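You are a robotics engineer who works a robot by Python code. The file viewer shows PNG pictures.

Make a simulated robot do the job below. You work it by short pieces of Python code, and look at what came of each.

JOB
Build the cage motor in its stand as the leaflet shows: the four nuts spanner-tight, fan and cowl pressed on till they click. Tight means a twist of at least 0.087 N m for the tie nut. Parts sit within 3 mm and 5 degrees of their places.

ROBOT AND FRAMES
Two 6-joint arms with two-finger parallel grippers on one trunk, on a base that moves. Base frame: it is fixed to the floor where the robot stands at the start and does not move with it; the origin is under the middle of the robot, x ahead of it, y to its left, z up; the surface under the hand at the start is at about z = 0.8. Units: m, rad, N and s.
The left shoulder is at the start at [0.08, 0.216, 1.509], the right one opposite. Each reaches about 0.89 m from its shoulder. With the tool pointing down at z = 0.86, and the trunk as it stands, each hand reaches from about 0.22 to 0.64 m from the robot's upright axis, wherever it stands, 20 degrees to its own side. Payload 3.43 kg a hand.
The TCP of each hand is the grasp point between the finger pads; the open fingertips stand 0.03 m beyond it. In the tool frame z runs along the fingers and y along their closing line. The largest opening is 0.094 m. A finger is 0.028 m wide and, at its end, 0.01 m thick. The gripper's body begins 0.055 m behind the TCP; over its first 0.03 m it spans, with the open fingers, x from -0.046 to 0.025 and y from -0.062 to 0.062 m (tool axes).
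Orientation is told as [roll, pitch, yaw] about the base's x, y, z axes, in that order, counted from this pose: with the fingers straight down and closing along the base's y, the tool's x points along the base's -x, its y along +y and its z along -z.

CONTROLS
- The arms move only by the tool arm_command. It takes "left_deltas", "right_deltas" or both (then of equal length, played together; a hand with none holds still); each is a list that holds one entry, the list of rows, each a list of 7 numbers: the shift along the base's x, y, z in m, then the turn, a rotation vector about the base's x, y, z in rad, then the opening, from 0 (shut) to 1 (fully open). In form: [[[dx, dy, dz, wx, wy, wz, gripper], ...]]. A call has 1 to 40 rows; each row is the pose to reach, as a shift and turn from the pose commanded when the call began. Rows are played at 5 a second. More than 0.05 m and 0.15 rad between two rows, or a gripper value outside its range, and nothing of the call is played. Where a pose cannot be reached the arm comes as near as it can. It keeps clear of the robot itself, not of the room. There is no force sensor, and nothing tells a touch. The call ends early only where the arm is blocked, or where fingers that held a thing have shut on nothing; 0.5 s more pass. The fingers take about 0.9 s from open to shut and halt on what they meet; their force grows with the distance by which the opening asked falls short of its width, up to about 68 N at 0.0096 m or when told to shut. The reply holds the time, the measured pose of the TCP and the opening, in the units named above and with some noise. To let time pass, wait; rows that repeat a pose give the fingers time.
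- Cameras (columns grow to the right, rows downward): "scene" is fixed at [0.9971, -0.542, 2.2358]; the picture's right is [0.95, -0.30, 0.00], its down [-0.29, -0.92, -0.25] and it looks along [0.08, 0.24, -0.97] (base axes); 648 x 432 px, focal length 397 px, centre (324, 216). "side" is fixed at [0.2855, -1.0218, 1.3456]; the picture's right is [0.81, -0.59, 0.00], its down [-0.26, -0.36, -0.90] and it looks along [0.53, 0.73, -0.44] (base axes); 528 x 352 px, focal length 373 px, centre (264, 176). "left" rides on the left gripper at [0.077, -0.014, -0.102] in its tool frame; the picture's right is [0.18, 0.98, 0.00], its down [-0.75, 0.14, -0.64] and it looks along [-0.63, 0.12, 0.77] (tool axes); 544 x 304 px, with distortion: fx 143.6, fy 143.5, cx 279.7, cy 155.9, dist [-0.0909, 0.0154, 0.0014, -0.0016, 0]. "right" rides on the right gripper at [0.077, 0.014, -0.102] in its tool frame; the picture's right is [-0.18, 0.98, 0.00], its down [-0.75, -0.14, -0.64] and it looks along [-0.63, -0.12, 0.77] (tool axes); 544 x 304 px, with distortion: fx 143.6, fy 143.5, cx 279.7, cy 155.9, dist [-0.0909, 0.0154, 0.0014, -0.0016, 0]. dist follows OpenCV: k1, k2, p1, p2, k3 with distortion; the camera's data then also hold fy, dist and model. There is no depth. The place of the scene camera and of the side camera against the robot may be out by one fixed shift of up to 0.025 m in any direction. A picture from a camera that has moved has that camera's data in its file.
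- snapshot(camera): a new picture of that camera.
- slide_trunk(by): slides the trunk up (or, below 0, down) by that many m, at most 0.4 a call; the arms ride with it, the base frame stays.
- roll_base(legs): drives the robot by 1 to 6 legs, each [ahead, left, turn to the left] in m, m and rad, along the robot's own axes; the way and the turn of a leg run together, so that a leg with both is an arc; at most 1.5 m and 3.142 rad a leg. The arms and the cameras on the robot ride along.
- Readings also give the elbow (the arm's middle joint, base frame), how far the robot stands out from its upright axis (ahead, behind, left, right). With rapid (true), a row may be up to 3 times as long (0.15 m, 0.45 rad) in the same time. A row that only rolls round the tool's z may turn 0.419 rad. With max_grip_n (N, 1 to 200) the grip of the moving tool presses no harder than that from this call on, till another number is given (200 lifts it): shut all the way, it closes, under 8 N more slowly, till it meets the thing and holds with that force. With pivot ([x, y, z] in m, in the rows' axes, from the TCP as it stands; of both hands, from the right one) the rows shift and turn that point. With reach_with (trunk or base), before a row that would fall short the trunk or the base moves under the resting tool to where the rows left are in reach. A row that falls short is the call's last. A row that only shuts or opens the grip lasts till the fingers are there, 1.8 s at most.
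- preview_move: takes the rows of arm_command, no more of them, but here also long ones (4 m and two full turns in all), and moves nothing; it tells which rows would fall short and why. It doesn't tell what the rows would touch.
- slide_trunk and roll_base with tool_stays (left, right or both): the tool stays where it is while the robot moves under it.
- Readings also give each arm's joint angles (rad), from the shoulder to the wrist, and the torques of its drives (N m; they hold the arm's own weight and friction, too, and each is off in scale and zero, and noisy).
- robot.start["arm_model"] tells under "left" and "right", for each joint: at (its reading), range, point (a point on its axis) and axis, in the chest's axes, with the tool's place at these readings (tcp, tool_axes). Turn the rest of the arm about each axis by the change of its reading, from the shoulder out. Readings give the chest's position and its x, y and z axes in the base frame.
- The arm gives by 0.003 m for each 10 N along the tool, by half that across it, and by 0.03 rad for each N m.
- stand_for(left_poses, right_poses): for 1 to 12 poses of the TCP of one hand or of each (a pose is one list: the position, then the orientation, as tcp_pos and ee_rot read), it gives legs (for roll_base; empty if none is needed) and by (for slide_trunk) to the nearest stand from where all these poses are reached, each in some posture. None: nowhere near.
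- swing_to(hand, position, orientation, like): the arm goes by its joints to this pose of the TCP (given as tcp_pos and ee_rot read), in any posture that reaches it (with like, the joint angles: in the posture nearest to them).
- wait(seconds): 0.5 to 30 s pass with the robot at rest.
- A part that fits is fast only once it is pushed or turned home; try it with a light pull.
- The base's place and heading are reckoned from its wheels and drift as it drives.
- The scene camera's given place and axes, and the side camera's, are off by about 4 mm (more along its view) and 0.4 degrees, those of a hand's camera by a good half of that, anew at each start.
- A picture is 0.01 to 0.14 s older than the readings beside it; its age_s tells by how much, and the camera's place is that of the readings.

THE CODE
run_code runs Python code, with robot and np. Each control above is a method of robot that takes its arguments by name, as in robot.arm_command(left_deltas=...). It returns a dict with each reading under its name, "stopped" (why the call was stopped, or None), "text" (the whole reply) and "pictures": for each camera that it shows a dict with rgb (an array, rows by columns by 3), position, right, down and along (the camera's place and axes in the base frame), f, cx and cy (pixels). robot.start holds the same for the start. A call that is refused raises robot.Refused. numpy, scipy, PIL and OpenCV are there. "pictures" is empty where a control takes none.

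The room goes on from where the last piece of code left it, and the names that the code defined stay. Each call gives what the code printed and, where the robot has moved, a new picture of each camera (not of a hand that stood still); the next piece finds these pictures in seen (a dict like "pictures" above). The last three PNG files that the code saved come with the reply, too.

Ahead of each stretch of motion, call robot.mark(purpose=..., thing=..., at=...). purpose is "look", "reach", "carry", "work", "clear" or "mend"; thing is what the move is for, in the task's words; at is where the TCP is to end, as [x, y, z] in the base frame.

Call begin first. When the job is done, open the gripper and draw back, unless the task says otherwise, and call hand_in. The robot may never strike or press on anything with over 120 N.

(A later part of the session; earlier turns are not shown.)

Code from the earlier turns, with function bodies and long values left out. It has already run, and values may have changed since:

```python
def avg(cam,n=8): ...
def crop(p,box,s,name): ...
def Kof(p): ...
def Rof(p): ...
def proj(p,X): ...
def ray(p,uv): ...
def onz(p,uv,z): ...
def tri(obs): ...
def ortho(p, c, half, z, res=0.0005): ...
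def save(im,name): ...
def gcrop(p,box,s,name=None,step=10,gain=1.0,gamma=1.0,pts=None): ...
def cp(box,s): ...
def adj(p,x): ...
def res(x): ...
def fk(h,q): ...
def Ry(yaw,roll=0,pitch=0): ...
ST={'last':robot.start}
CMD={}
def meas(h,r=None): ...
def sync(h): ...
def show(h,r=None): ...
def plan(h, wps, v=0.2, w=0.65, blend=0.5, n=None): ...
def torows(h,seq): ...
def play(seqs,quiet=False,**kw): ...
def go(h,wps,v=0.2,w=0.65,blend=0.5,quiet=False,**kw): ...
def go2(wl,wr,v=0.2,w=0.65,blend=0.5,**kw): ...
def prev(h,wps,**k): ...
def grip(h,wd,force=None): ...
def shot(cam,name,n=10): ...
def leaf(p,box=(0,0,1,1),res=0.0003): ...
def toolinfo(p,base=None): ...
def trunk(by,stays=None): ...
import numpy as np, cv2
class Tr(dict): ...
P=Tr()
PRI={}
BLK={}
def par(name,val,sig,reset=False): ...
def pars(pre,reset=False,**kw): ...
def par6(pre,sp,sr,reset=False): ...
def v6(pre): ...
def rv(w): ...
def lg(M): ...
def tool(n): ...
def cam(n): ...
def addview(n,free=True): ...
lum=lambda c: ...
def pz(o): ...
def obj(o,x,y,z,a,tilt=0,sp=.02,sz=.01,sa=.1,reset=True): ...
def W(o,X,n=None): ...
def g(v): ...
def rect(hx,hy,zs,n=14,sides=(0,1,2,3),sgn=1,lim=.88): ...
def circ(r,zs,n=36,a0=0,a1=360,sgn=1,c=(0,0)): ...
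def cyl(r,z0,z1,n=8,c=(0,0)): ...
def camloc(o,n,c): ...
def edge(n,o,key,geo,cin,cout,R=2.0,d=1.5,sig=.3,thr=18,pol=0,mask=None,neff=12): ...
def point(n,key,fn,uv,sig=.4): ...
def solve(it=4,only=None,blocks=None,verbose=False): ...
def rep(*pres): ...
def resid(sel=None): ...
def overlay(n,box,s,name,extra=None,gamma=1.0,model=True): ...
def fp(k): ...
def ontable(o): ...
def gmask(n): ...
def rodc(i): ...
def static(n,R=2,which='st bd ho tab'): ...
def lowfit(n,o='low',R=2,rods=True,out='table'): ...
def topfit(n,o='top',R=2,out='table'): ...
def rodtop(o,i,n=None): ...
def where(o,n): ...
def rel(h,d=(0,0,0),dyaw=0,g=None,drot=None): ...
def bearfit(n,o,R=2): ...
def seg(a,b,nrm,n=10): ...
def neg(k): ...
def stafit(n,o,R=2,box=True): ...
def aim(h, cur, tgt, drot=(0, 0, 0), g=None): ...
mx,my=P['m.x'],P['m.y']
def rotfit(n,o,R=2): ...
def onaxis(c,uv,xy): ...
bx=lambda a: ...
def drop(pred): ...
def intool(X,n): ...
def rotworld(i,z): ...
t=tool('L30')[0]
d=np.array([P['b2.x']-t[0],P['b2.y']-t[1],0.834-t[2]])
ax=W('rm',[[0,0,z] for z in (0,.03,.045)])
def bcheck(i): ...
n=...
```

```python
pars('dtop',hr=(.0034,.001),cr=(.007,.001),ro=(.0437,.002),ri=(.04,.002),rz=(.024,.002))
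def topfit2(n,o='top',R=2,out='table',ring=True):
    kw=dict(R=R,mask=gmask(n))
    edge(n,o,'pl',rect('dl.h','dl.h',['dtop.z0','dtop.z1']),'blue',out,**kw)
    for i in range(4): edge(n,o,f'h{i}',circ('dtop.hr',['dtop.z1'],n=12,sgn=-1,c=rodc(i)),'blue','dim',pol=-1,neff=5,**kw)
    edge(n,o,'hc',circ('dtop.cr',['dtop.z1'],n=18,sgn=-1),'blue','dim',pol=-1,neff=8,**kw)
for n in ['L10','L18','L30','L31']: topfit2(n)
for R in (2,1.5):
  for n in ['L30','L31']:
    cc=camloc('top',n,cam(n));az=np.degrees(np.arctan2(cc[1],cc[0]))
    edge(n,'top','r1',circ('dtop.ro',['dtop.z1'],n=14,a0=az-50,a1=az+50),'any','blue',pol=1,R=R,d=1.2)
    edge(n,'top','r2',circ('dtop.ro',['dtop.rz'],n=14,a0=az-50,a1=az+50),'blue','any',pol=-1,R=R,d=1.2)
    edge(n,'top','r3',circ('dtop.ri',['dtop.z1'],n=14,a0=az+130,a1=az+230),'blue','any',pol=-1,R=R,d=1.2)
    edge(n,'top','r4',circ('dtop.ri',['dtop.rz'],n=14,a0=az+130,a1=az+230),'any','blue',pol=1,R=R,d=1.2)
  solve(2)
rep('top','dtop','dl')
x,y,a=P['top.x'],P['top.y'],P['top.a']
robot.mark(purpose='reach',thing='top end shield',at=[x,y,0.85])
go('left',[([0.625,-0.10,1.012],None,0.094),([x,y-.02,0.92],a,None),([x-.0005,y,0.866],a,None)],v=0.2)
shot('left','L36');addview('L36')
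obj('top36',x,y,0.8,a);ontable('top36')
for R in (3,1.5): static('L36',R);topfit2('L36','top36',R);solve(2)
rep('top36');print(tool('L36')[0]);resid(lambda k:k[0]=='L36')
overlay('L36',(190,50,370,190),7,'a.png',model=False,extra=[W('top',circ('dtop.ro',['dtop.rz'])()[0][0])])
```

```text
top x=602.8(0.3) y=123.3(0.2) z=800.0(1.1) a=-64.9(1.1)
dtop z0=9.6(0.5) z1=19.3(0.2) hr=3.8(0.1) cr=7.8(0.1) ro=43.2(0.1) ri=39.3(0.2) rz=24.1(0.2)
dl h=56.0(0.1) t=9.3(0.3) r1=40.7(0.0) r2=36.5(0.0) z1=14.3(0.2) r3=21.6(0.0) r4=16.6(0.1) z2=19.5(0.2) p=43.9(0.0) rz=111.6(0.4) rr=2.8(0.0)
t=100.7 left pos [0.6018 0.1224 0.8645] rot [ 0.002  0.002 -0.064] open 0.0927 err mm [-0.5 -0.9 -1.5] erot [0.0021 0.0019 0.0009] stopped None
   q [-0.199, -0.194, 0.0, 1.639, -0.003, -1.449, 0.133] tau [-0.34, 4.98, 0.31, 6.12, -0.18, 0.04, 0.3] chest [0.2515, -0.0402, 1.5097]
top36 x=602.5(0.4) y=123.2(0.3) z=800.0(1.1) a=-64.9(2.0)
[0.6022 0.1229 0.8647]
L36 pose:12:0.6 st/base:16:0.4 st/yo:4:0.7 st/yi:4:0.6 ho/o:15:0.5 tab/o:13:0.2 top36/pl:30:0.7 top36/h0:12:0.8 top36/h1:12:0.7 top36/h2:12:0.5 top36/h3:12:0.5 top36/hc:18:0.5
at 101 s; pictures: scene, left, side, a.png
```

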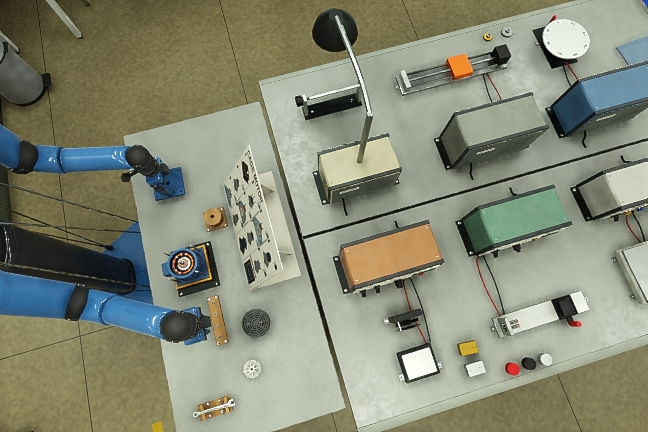

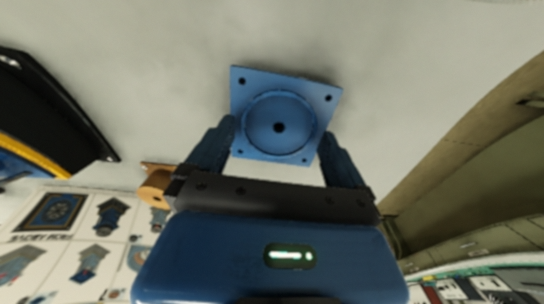

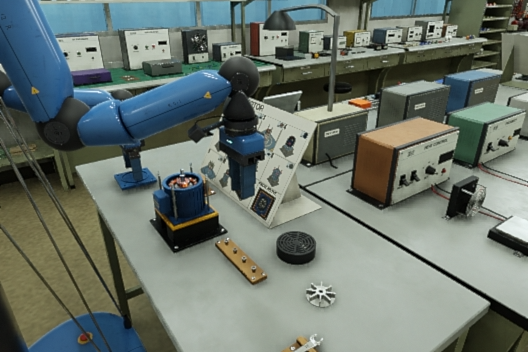

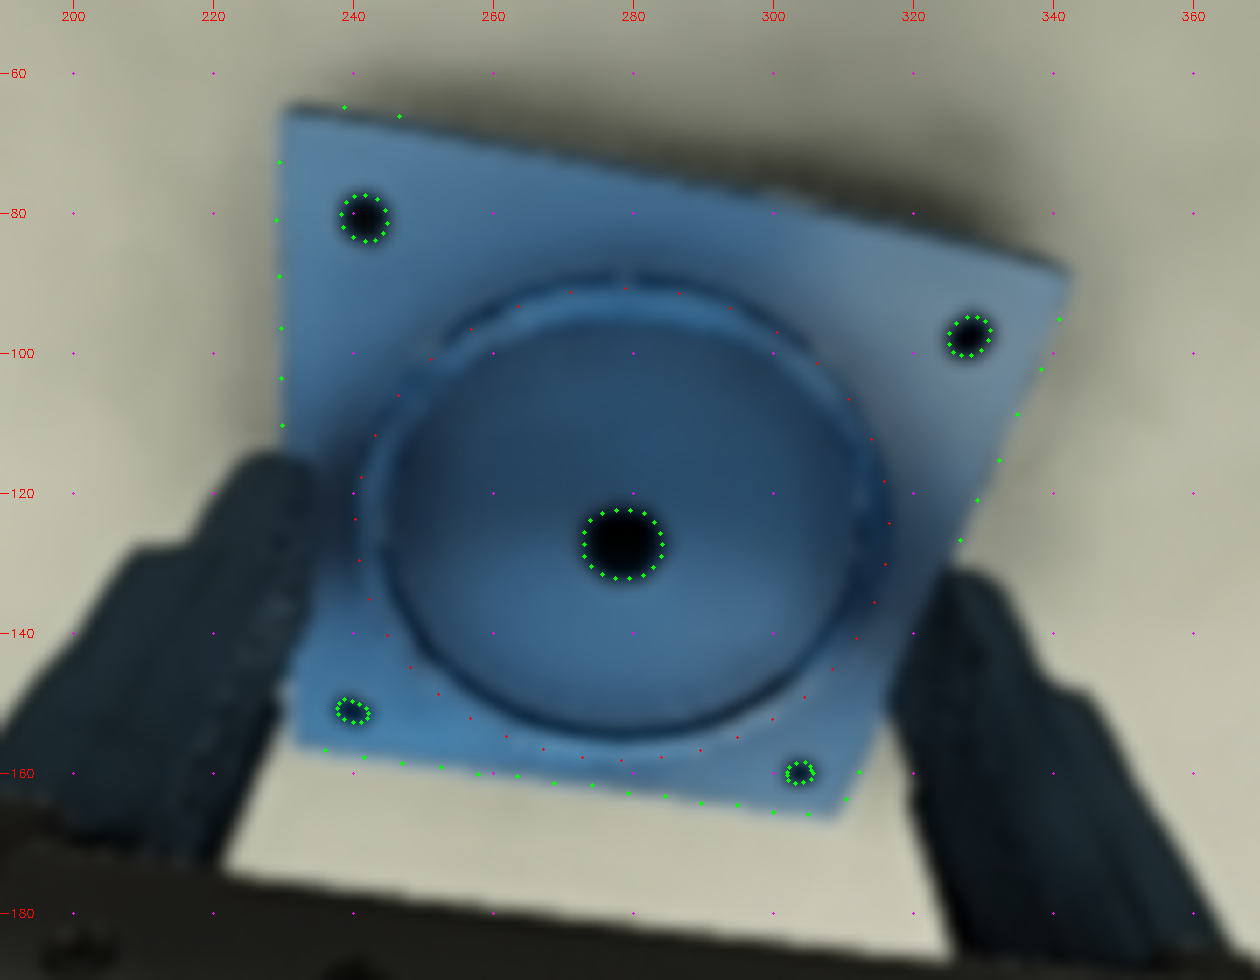

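```python
t=tool('L36')[0];d=np.array([P['top36.x']-t[0],P['top36.y']-t[1],0.8493-t[2]])
go('left',[rel('left',d)],v=0.04)
grip('left',0,55)
shot('left','L37');addview('L37',False)
obj('@t37',0,0,-0.0495,0,tilt=.02);PRI['@t37.y']=(0,.0002)
for R in (3,1.5): static('L37',R);topfit2('L37','@t37',R);solve(2)
rep('@t37');print(where('@t37','L37'))
assert 0.083<ST['last']['left_opening']<0.089
robot.mark(purpose='carry',thing='top end shield',at=[mx,my,0.979])
mx,my=P['m.x'],P['m.y']
go('left',[rel('left',(0,0,.04)),([0.612,0.02,0.99],None,None),([0.622,-0.08,1.035],-0.017-P['@t37.a'],None),([mx-.0005,my+.012,1.035],None,None),([mx-.0005,my+.0008,1.027],None,None)],v=0.15,blend=0.7)
shot('left','L38');addview('L38');shot('right','R38');addview('R38');shot('side','D38')
obj('@t38',0,0,-0.0495,0,tilt=.02);PRI['@t38.y']=(0,.0002)
for R in (3,1.5): static('L38',R);static('R38',R);topfit2('L38','@t38',R);solve(2)
rep('@t38','m');print(where('@t38','L38'));resid(lambda k:k[0]=='L38')
rt=np.array([rodtop('m',i)() for i in range(4)]);print(rt)
overlay('L38',(190,30,370,190),7,'a.png',model=False,extra=[rt]);overlay('R38',(380,0,544,130),7,'c.png',model=False,extra=[rt,W('@t38',np.vstack(rect('dl.h','dl.h',['dtop.z0','dtop.z1'],lim=1)()[0]),'L38')]);overlay('D38',(140,130,220,220),10,'b.png',extra=[rt])
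```

```text
t=101.7 left pos [0.6026 0.1233 0.8511] rot [ 0.002  0.    -0.064] open 0.0927 err mm [ 0.  -0.3  0.5] erot [ 0.002  -0.0001  0.0009] stopped None
   q [-0.199, -0.183, 0.0, 1.581, -0.003, -1.4, 0.133] tau [0.03, 3.7, 0.56, 5.06, -0.04, -0.12, 0.2] chest [0.2517, -0.0402, 1.5097]
t=102.7 left pos [0.6025 0.1236 0.8512] rot [ 0.002  0.    -0.062] open 0.0876 err mm [-0.1  0.   0.6] erot [ 0.002  -0.0001  0.0029] stopped None
   q [-0.197, -0.183, 0.0, 1.583, -0.002, -1.4, 0.131] tau [0.07, 5.6, 0.57, 5.15, 0.0, -0.01, 0.23] chest [0.2515, -0.0402, 1.5097]
@t37 x=0.1(0.3) y=-0.1(0.1) z=-50.1(1.1) a=-5.3(2.1) rx=-1.4(4.7) ry=0.1(3.3)
(array([0.6021, 0.1233, 0.8001]), array([-0.0005, -0.    , -0.0675]))
t=106.9 left pos [ 0.628  -0.2213  1.0255] rot [ 0.002  0.003 -0.018] open 0.0876 err mm [ 1.2 -1.2 -1.5] erot [ 0.002   0.003  -0.0063] stopped None
   q [-0.934, 0.41, 0.0, 1.401, 0.0, -1.813, 0.913] tau [0.13, 17.8, 0.28, 7.5, -0.02, 0.04, 0.2] chest [0.252, -0.0405, 1.5097]
@t38 x=0.0(0.3) y=-0.1(0.1) z=-50.0(1.1) a=-4.8(2.1) rx=-0.8(4.9) ry=0.7(3.3)
m x=627.3(0.2) y=-220.9(0.1) z=849.3(1.1) a=-16.4(1.6) rx=-1.2(1.5) ry=-2.6(1.5)
(array([ 0.6272, -0.2213,  0.9764]), array([ 0.0007,  0.0022, -0.0219]))
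L38 pose:12:0.7 st/base:23:0.3 st/yo:13:0.7 st/yi:11:0.5 bd/o:41:0.5 ho/o:12:0.7 tab/o:34:0.1 @t38/pl:21:0.6 @t38/h0:12:0.6 @t38/h1:9:0.4 @t38/h2:12:0.4 @t38/h3:12:0.6 @t38/hc:15:0.3
[[ 0.6717 -0.1775  0.961 ]
 [ 0.5838 -0.1761  0.9608]
 [ 0.5823 -0.2639  0.9609]
 [ 0.6702 -0.2654  0.9611]]
at 107 s; pictures: scene, left, side, a.png, c.png, b.png
```

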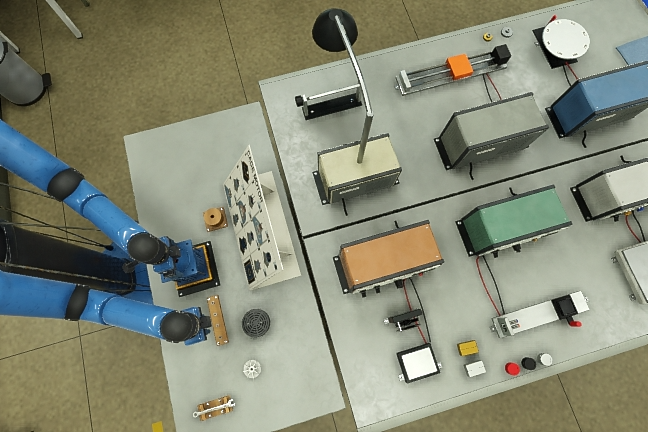

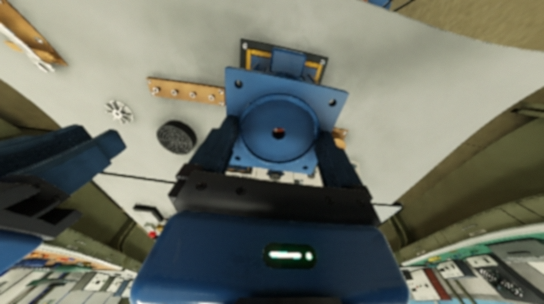

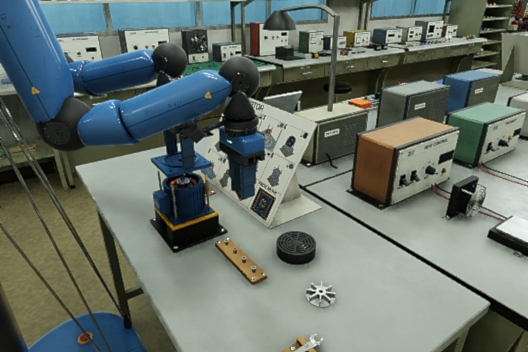

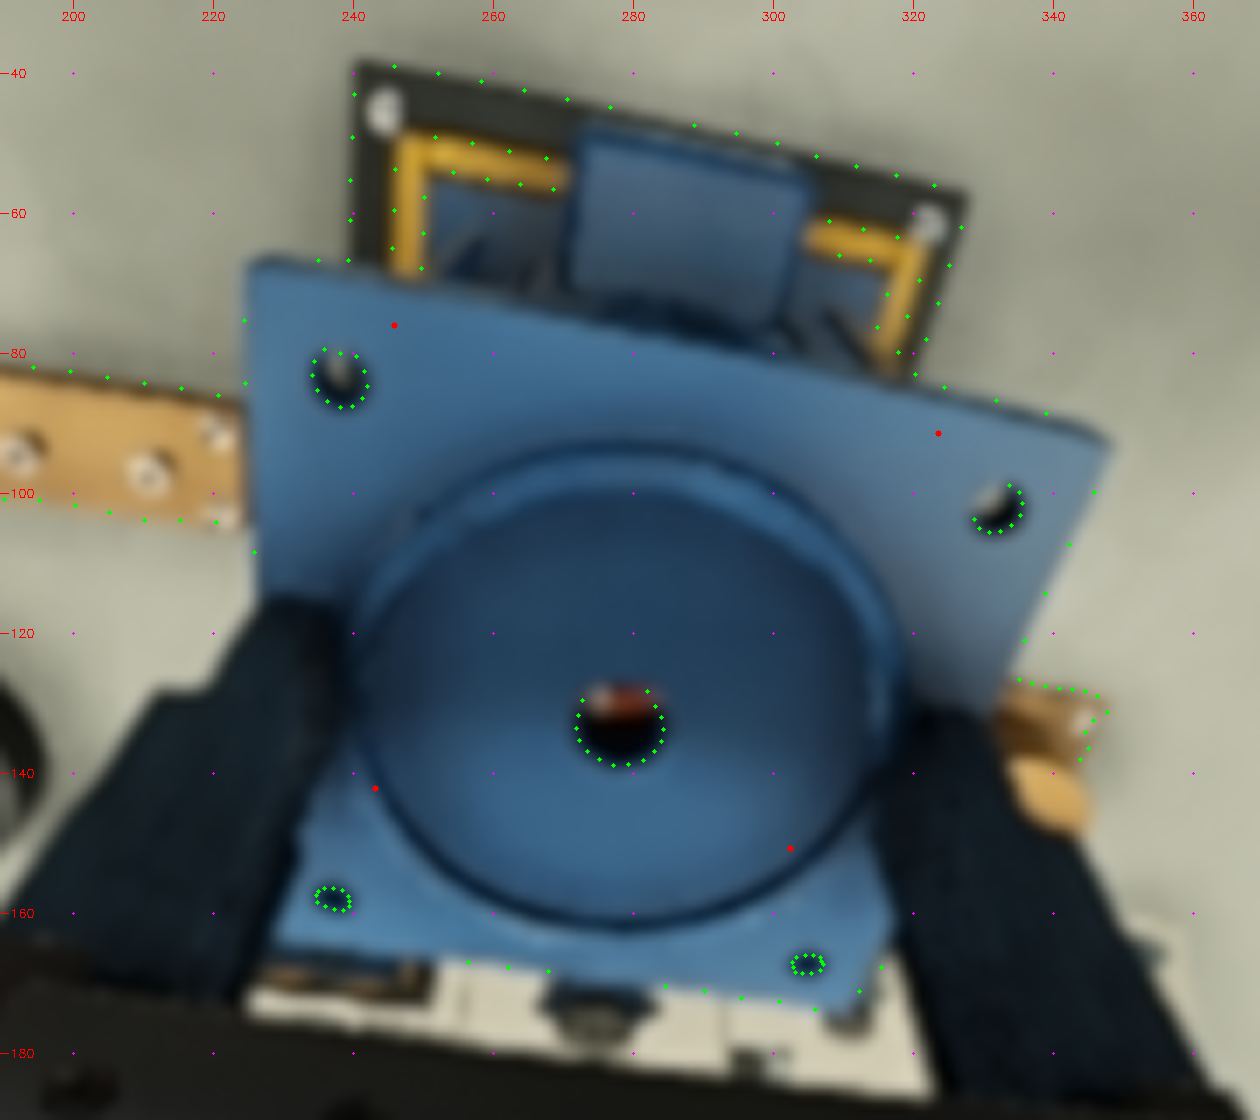

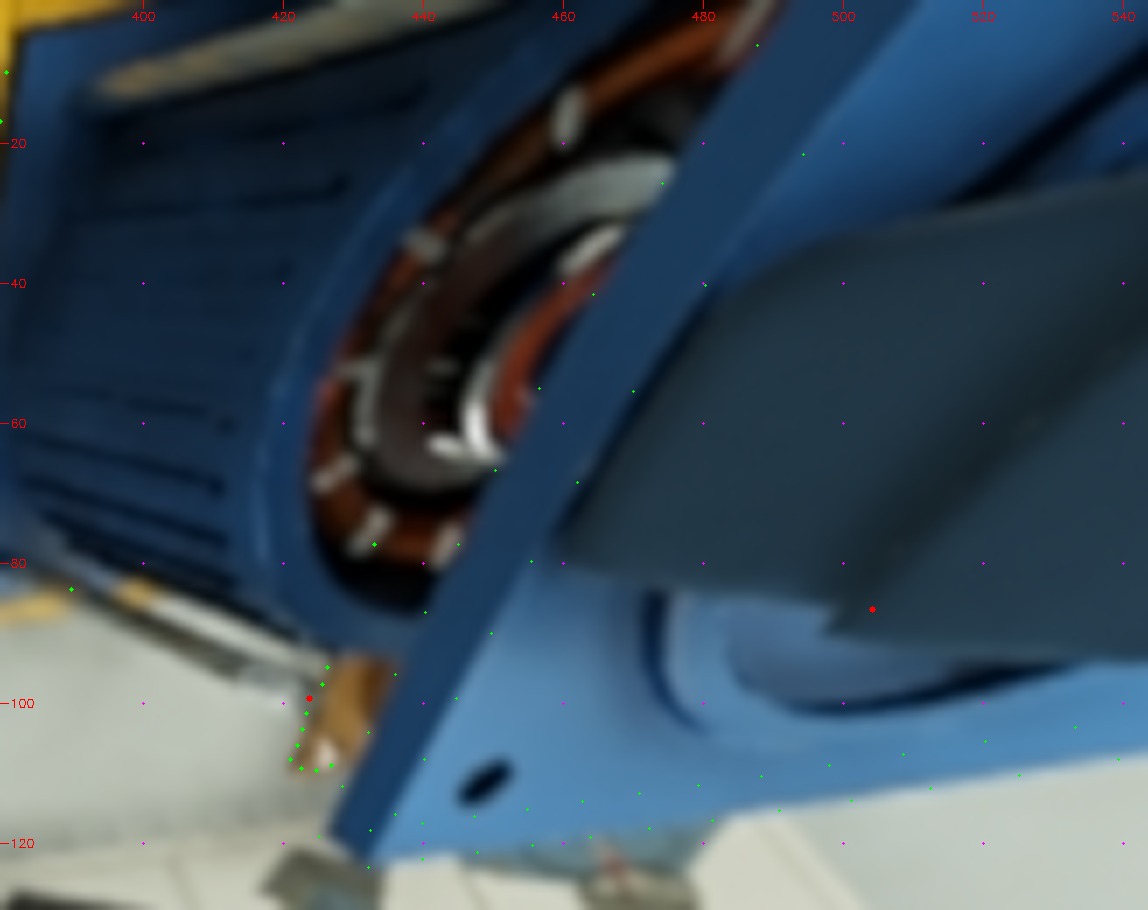

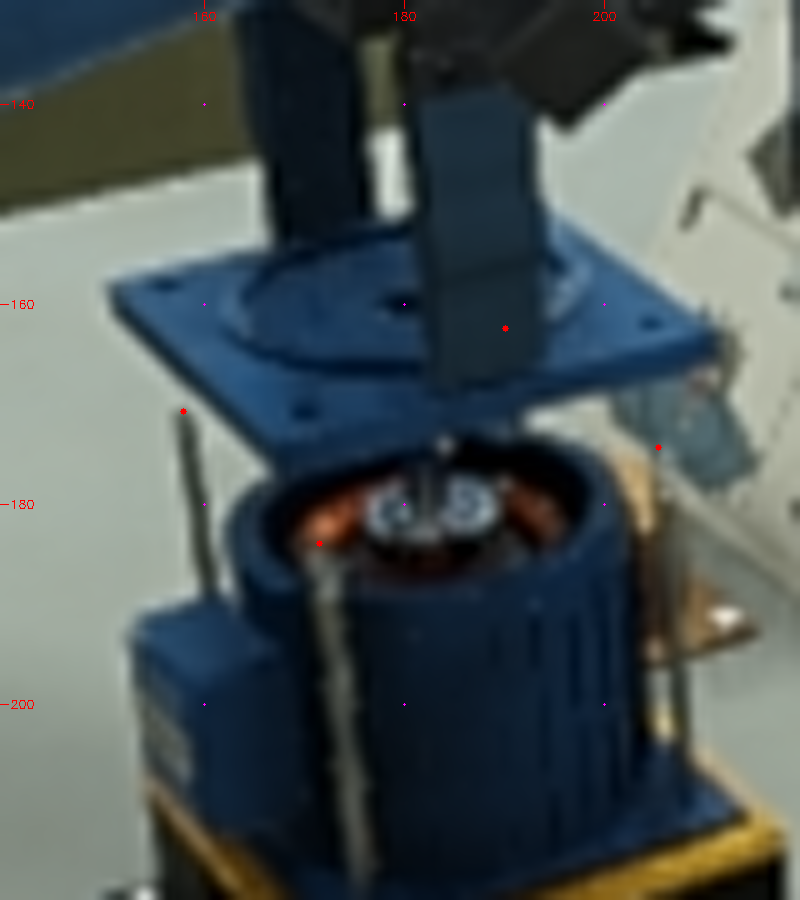

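```python
obj('m2',P['m.x'],P['m.y'],P['m.z'],P['m.a'],sp=.001,sz=.001,sa=.006)
BLK[('con','m2')]=lambda:np.array([(P['m2.z']-P['m.z'])/.0001])
q7=cp((210,50),7)
for n,i,u in [('L35',2,q7(230,199)),('L35',1,q7(816,315)),('L32',2,q7(230,197)),('L32',1,q7(828,316)),('L29',1,q7(685,174)),('L29',0,q7(765,404)),('L29',2,q7(127,357)),('L27',1,q7(692,178)),('L27',2,q7(111,372)),('L28',1,q7(770,272)),('L26',1,q7(628,106)),('L26',2,q7(224,246)),
  ('L34',2,cp((210,70),7)(140,160)),('L34',1,cp((210,70),7)(922,305)),('R22',2,cp((170,30),8)(209,583)),('R22',1,cp((170,30),8)(877,441))]:
    if (n,i)==('L29',0): continue
    point(n,f'rod{i}',rodtop('m2',i),u,.3)
solve(2);rep('m2','dl');resid(lambda k:k[1]=='pt' and k[2].startswith('rod'));print(where('@t38','L38'));print(W('sm',[0,0,P['ds.h']]))
```

```text
m2 x=627.2(0.3) y=-220.9(0.2) z=849.3(0.7) a=-15.9(1.8)
dl h=56.0(0.1) t=9.4(0.3) r1=40.8(0.0) r2=36.5(0.0) z1=14.3(0.2) r3=21.6(0.0) r4=16.6(0.0) z2=19.5(0.2) p=44.0(0.0) rz=111.9(0.3) rr=2.8(0.0)
L2 pt/rod2:2:0.5 pt/rod1:2:0.9 pt/rod3:2:18.8
L3 pt/rod2:2:0.8 pt/rod1:2:0.5
L35 pt/rod2:2:0.4 pt/rod1:2:0.5
L32 pt/rod2:2:1.0 pt/rod1:2:0.2
L29 pt/rod1:2:0.9 pt/rod2:2:0.3
L27 pt/rod1:2:0.7 pt/rod2:2:1.1
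L28 pt/rod1:2:1.0
L26 pt/rod1:2:1.4 pt/rod2:2:0.2
L34 pt/rod2:2:0.2 pt/rod1:2:0.3
R22 pt/rod2:2:0.1 pt/rod1:2:2.8
(array([ 0.6272, -0.2213,  0.9763]), array([ 0.0007,  0.0023, -0.0219]))
[ 0.6271 -0.2205  0.9391]
at 107 s; pictures: none, as the robot has not moved
```

```python
drop(lambda k:k==('L2','pt','rod3'))
def tcheck(i):
    shot('left','L'+i,6);addview('L'+i,False)
    obj('@t'+i,0,0,-0.05,-.005,tilt=.03);PRI[f'@t{i}.y']=(0,.0003)
    for R in (3,1.5):
        static('L'+i,R);topfit2('L'+i,'@t'+i,R);solve(2,only=lambda a:a.startswith(('v_L'+i,'@t'+i)))
    rep('@t'+i);w=where('@t'+i,'L'+i);print(w);return w
go('left',[rel('left',(0,.0005,-.008),.005),rel('left',(0,.0005,-.0215),.005)],v=0.025)
w=tcheck('39')
e=np.array([0.6272,-0.2208])-w[0][:2];ea=-0.016-w[1][2];print(e,ea)
if np.abs(e).max()<0.001:
    go('left',[rel('left',(e[0],e[1],-.001),ea),rel('left',(e[0],e[1],-.0095),ea)],v=0.012)
    w=tcheck('40');overlay('L40',(190,30,370,190),7,'a.png',model=False)
```

```text
t=108.6 left pos [ 0.6264 -0.2212  1.0057] rot [ 0.001  0.003 -0.008] open 0.0876 err mm [-0.4 -1.6  0.2] erot [ 0.001   0.003  -0.0013] stopped None
   q [-0.932, 0.403, 0.0, 1.346, 0.0, -1.751, 0.92] tau [0.11, 17.76, 0.55, 6.97, -0.08, 0.1, 0.27] chest [0.252, -0.0404, 1.5097]
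@t39 x=0.1(0.1) y=-0.0(0.1) z=-50.1(0.2) a=-4.6(2.1) rx=-0.7(5.1) ry=0.9(3.3)
(array([ 0.6274, -0.2207,  0.9549]), array([ 0.0008,  0.0022, -0.0132]))
[-0.0002 -0.0001] -0.002791505243725286
t=110.0 left pos [ 0.6271 -0.2195  0.9951] rot [ 0.002  0.003 -0.008] open 0.0876 err mm [ 0.5  0.2 -0.9] erot [0.002  0.003  0.0015] stopped None
   q [-0.932, 0.4, 0.0, 1.321, 0.0, -1.723, 0.922] tau [0.27, 18.23, 0.46, 7.42, -0.01, 0.02, 0.24] chest [0.252, -0.0404, 1.5097]
@t40 x=0.2(0.1) y=-0.1(0.1) z=-49.9(0.2) a=-5.7(2.3) rx=-1.0(5.6) ry=-3.1(3.5)
(array([ 0.6266, -0.2203,  0.9454]), array([ 0.0011, -0.0012, -0.0141]))
at 110 s; pictures: scene, left, side, a.png
```

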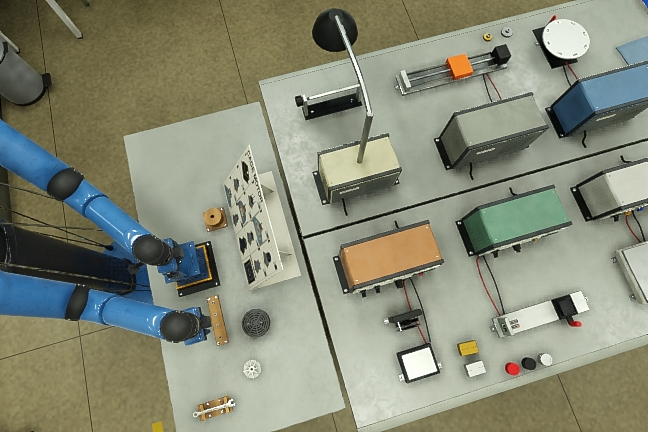

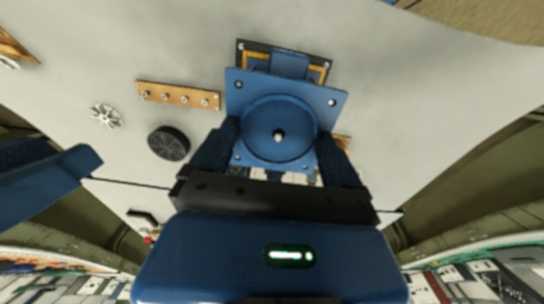

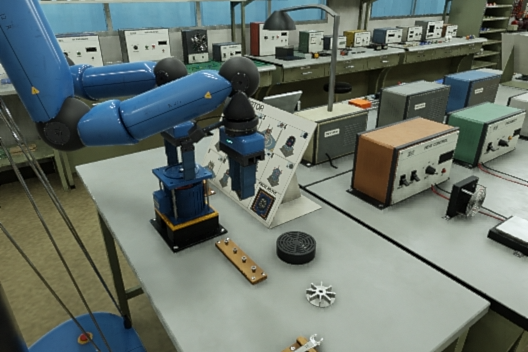

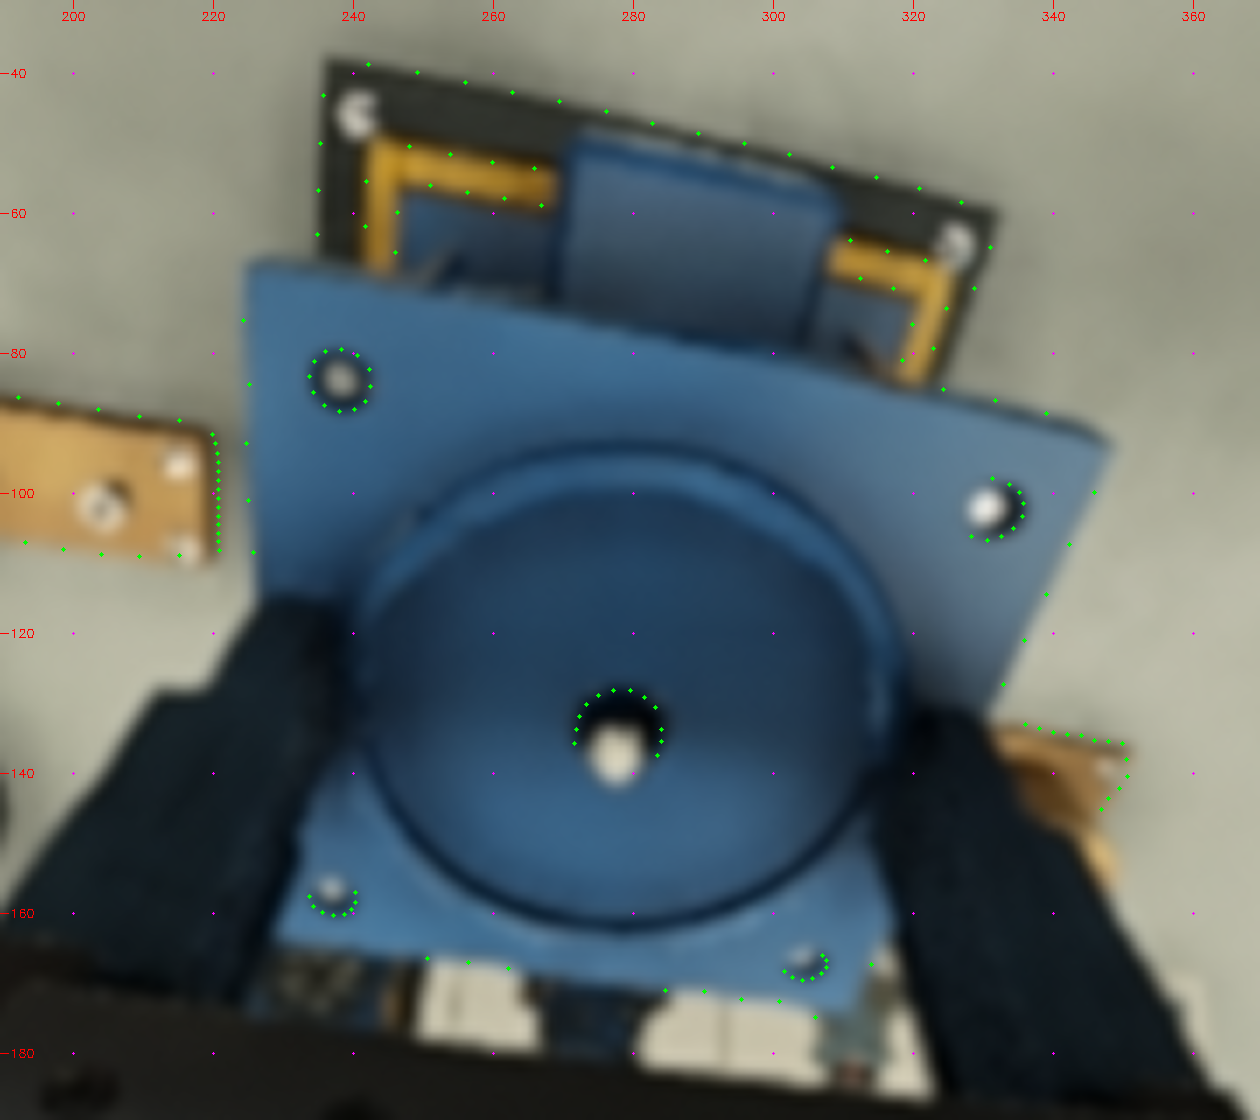

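```python
go('left',[rel('left',(.0007,-.0003,-.004)),rel('left',(.0007,-.0003,-.019))],v=0.012)
w=tcheck('41');shot('side','D41');overlay('L41',(190,30,370,190),7,'a.png',model=False);overlay('D41',(140,140,220,230),10,'b.png')
```

```text
t=112.3 left pos [ 0.6274 -0.2202  0.9798] rot [ 0.002  0.003 -0.008] open 0.0876 err mm [ 0.1 -0.2  2.8] erot [0.002  0.003  0.0015] stopped None
   q [-0.932, 0.405, 0.0, 1.264, 0.0, -1.672, 0.92] tau [0.06, 13.74, 0.89, 5.7, -0.04, 0.56, 0.23] chest [0.2497, -0.0406, 1.5086]
@t41 x=0.0(0.2) y=0.1(0.1) z=-50.2(0.2) a=-3.7(2.5) rx=-6.0(6.0) ry=-1.3(3.8)
(array([ 0.6272, -0.2209,  0.9301]), array([-0.0047,  0.0008, -0.0124]))
at 112 s; pictures: scene, left, side, a.png, b.png
```

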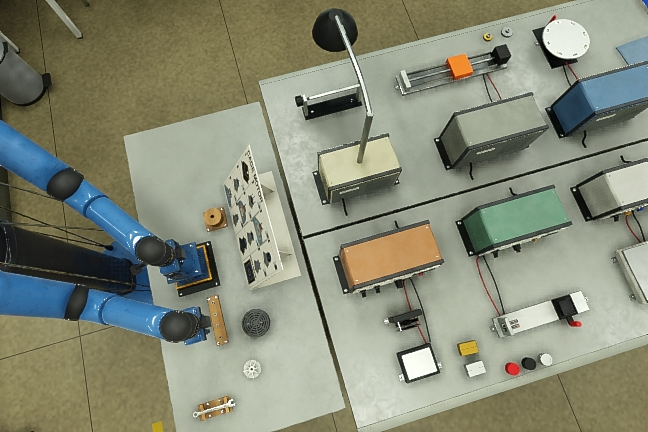

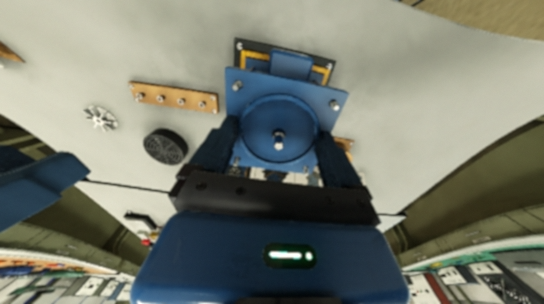

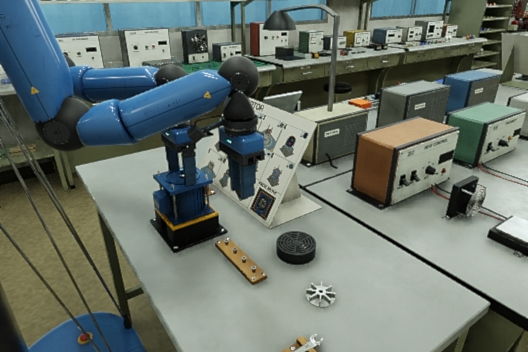

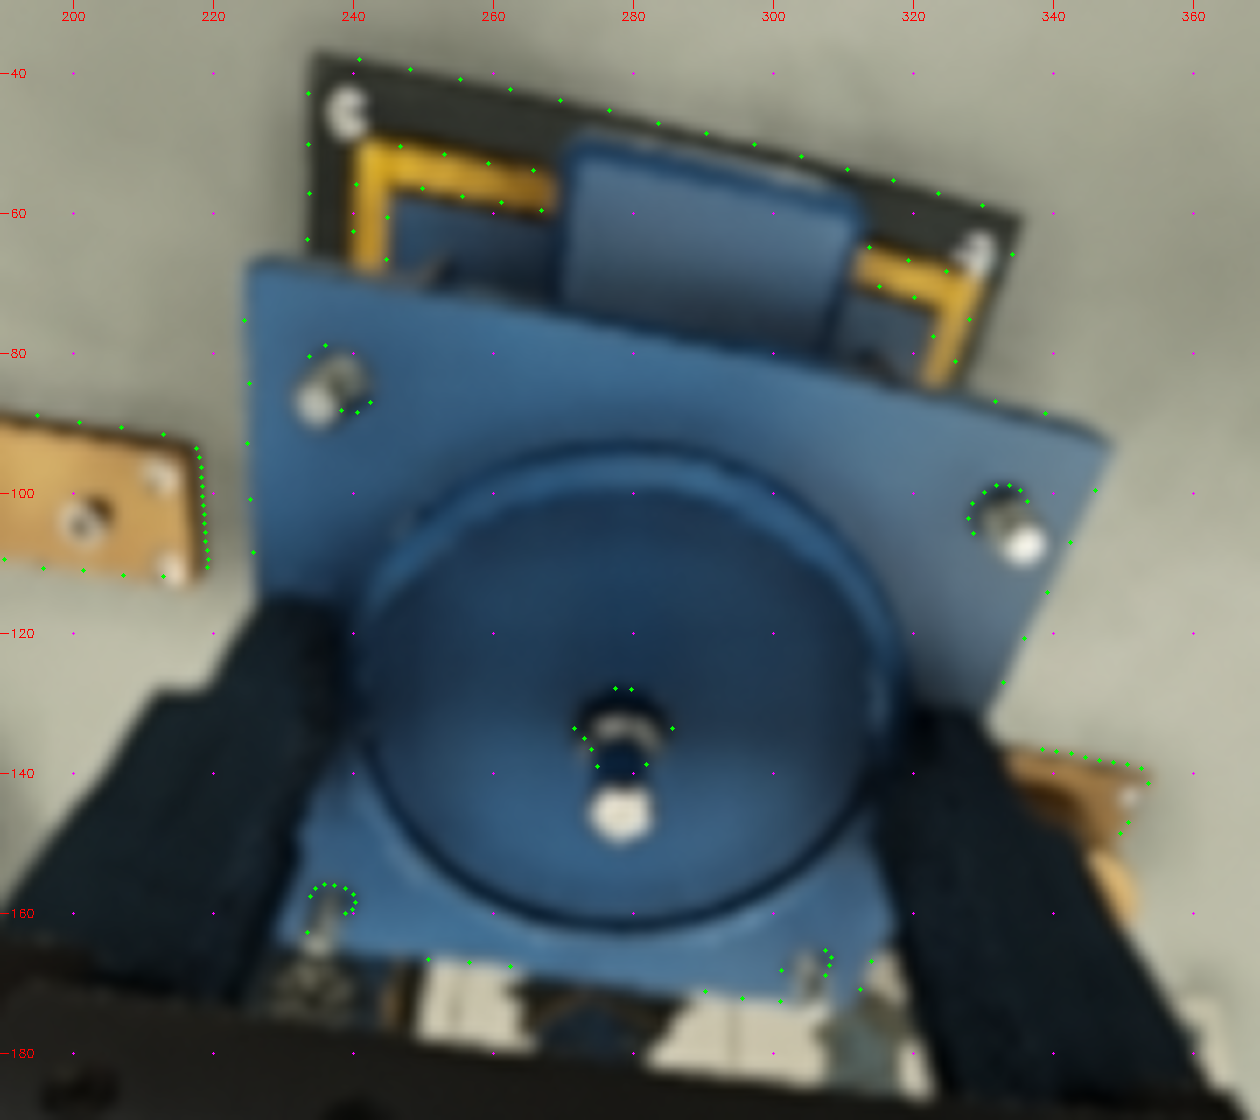

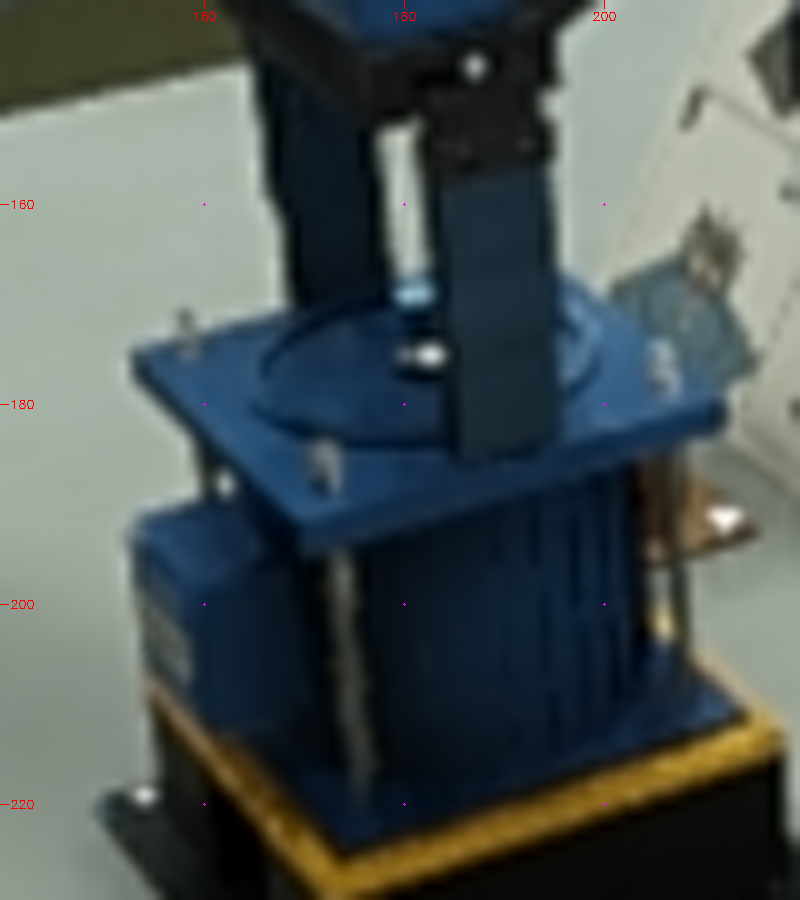

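```python
robot.mark(purpose='clear',thing='top end shield',at=[mx,my,1.015])
go('left',[rel('left',(0,0,.003),g=0.094)],v=0.01,blend=0.3,quiet=True)
go('left',[rel('left',(0,0,.035))],v=0.1)
shot('left','L42');addview('L42')
rep('p_nut1','p_nut2','p_nut3','p_nut4','bd','dbd')
n1=fp('nut1')()
robot.mark(purpose='reach',thing='tie nut',at=[n1[0],n1[1],0.845])
go2([([0.615,-0.11,1.012],None,None),([0.552,0.03,0.975],0.0,0.06)],[([0.668,-0.41,0.93],1.7,0.026),([n1[0]-.0015,n1[1],0.862],2.1,0.026)],v=0.2,w=0.68)
shot('left','L43');addview('L43');shot('right','R43',20);addview('R43');shot('side','D43')
obj('tm',0.6272,-0.2209,0.930,-0.014,tilt=.005)
def tmfit(n,R=2): edge(n,'tm','pl',rect('dl.h','dl.h',['dtop.z0','dtop.z1']),'anyblue','table',R=R,mask=gmask(n))
for R in (3,1.5):
    for n in ['L42','L43','R43']: static(n,R);tmfit(n,R)
    tmfit('D43',1.5);solve(2)
rep('tm','he_right');resid(lambda k:k[0] in('L43','R43'))
overlay('R43',(250,105,310,160),16,'a.png',model=False,extra=[n1]);overlay('L43',(20,90,180,220),8,'b.png',model=False);overlay('R12',(325,115,475,175),10,'c.png',model=False)
```

```text
t=114.6 left pos [ 0.6281 -0.22    1.0136] rot [ 0.001  0.001 -0.006] open 0.094 err mm [ 0.8  0.  -1.4] erot [0.001  0.001  0.0035] stopped None
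   q [-0.93, 0.405, 0.0, 1.372, 0.0, -1.777, 0.92] tau [0.11, 16.6, 0.48, 5.37, -0.07, 0.02, 0.25] chest [0.2513, -0.0403, 1.5079]
p_nut1 x=664.5(0.5) y=-361.3(0.6) z=819.8(1.1)
p_nut2 x=663.9(0.5) y=-401.3(0.5) z=820.2(1.1)
p_nut3 x=663.2(0.5) y=-441.1(0.5) z=820.9(1.1)
p_nut4 x=662.4(0.5) y=-481.5(0.4) z=821.7(1.1)
bd x=663.5(0.2) y=-421.8(0.2) z=800.1(0.7) a=-16.7(1.3)
dbd hx=20.3(0.1) hy=85.4(0.1) z=9.5(0.2)
t=118.9 left pos [0.5524 0.0289 0.9752] rot [-0.005 -0.004 -0.002] open 0.061 err mm [ 0.4 -1.1  0.2] erot [-0.005 -0.004 -0.002] stopped None
   q [-0.59, -0.248, 0.0, 2.032, 0.002, -1.778, 0.585] tau [-0.53, 4.45, 0.7, 5.94, -0.16, -0.05, 0.23] chest [0.2511, -0.0401, 1.5079]
t=118.9 right pos [ 0.6635 -0.3612  0.8622] rot [-0.001 -0.003  2.099] open 0.0274 err mm [0.5 0.1 0.2] erot [ 0.0031  0.0006 -0.001 ] stopped None
   q [0.314, 0.005, 0.0, 1.429, 0.002, -1.435, -2.41] tau [0.19, 10.41, 2.12, 4.71, 0.08, 0.05, -0.04] chest [0.2511, -0.0401, 1.5079]
tm x=627.2(0.3) y=-220.8(0.2) z=929.9(0.8) a=-15.5(4.0) rx=-2.0(3.4) ry=0.9(3.8)
he_right 0=1.2(0.2) 1=0.3(0.2) 2=2.5(0.7) 3=-0.9(0.5) 4=-2.1(0.8) 5=1.8(0.5)
L43 pose:12:0.6 st/base:32:0.4 st/yo:6:3.0 st/yi:18:0.4 bd/o:3:0.8 ho/o:6:1.7 tab/o:27:0.3 tm/pl:13:0.7
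R43 pose:12:1.0 bd/o:22:1.3 tab/o:3:0.9
at 119 s; pictures: scene, right, left, side, a.png, b.png, c.png
```

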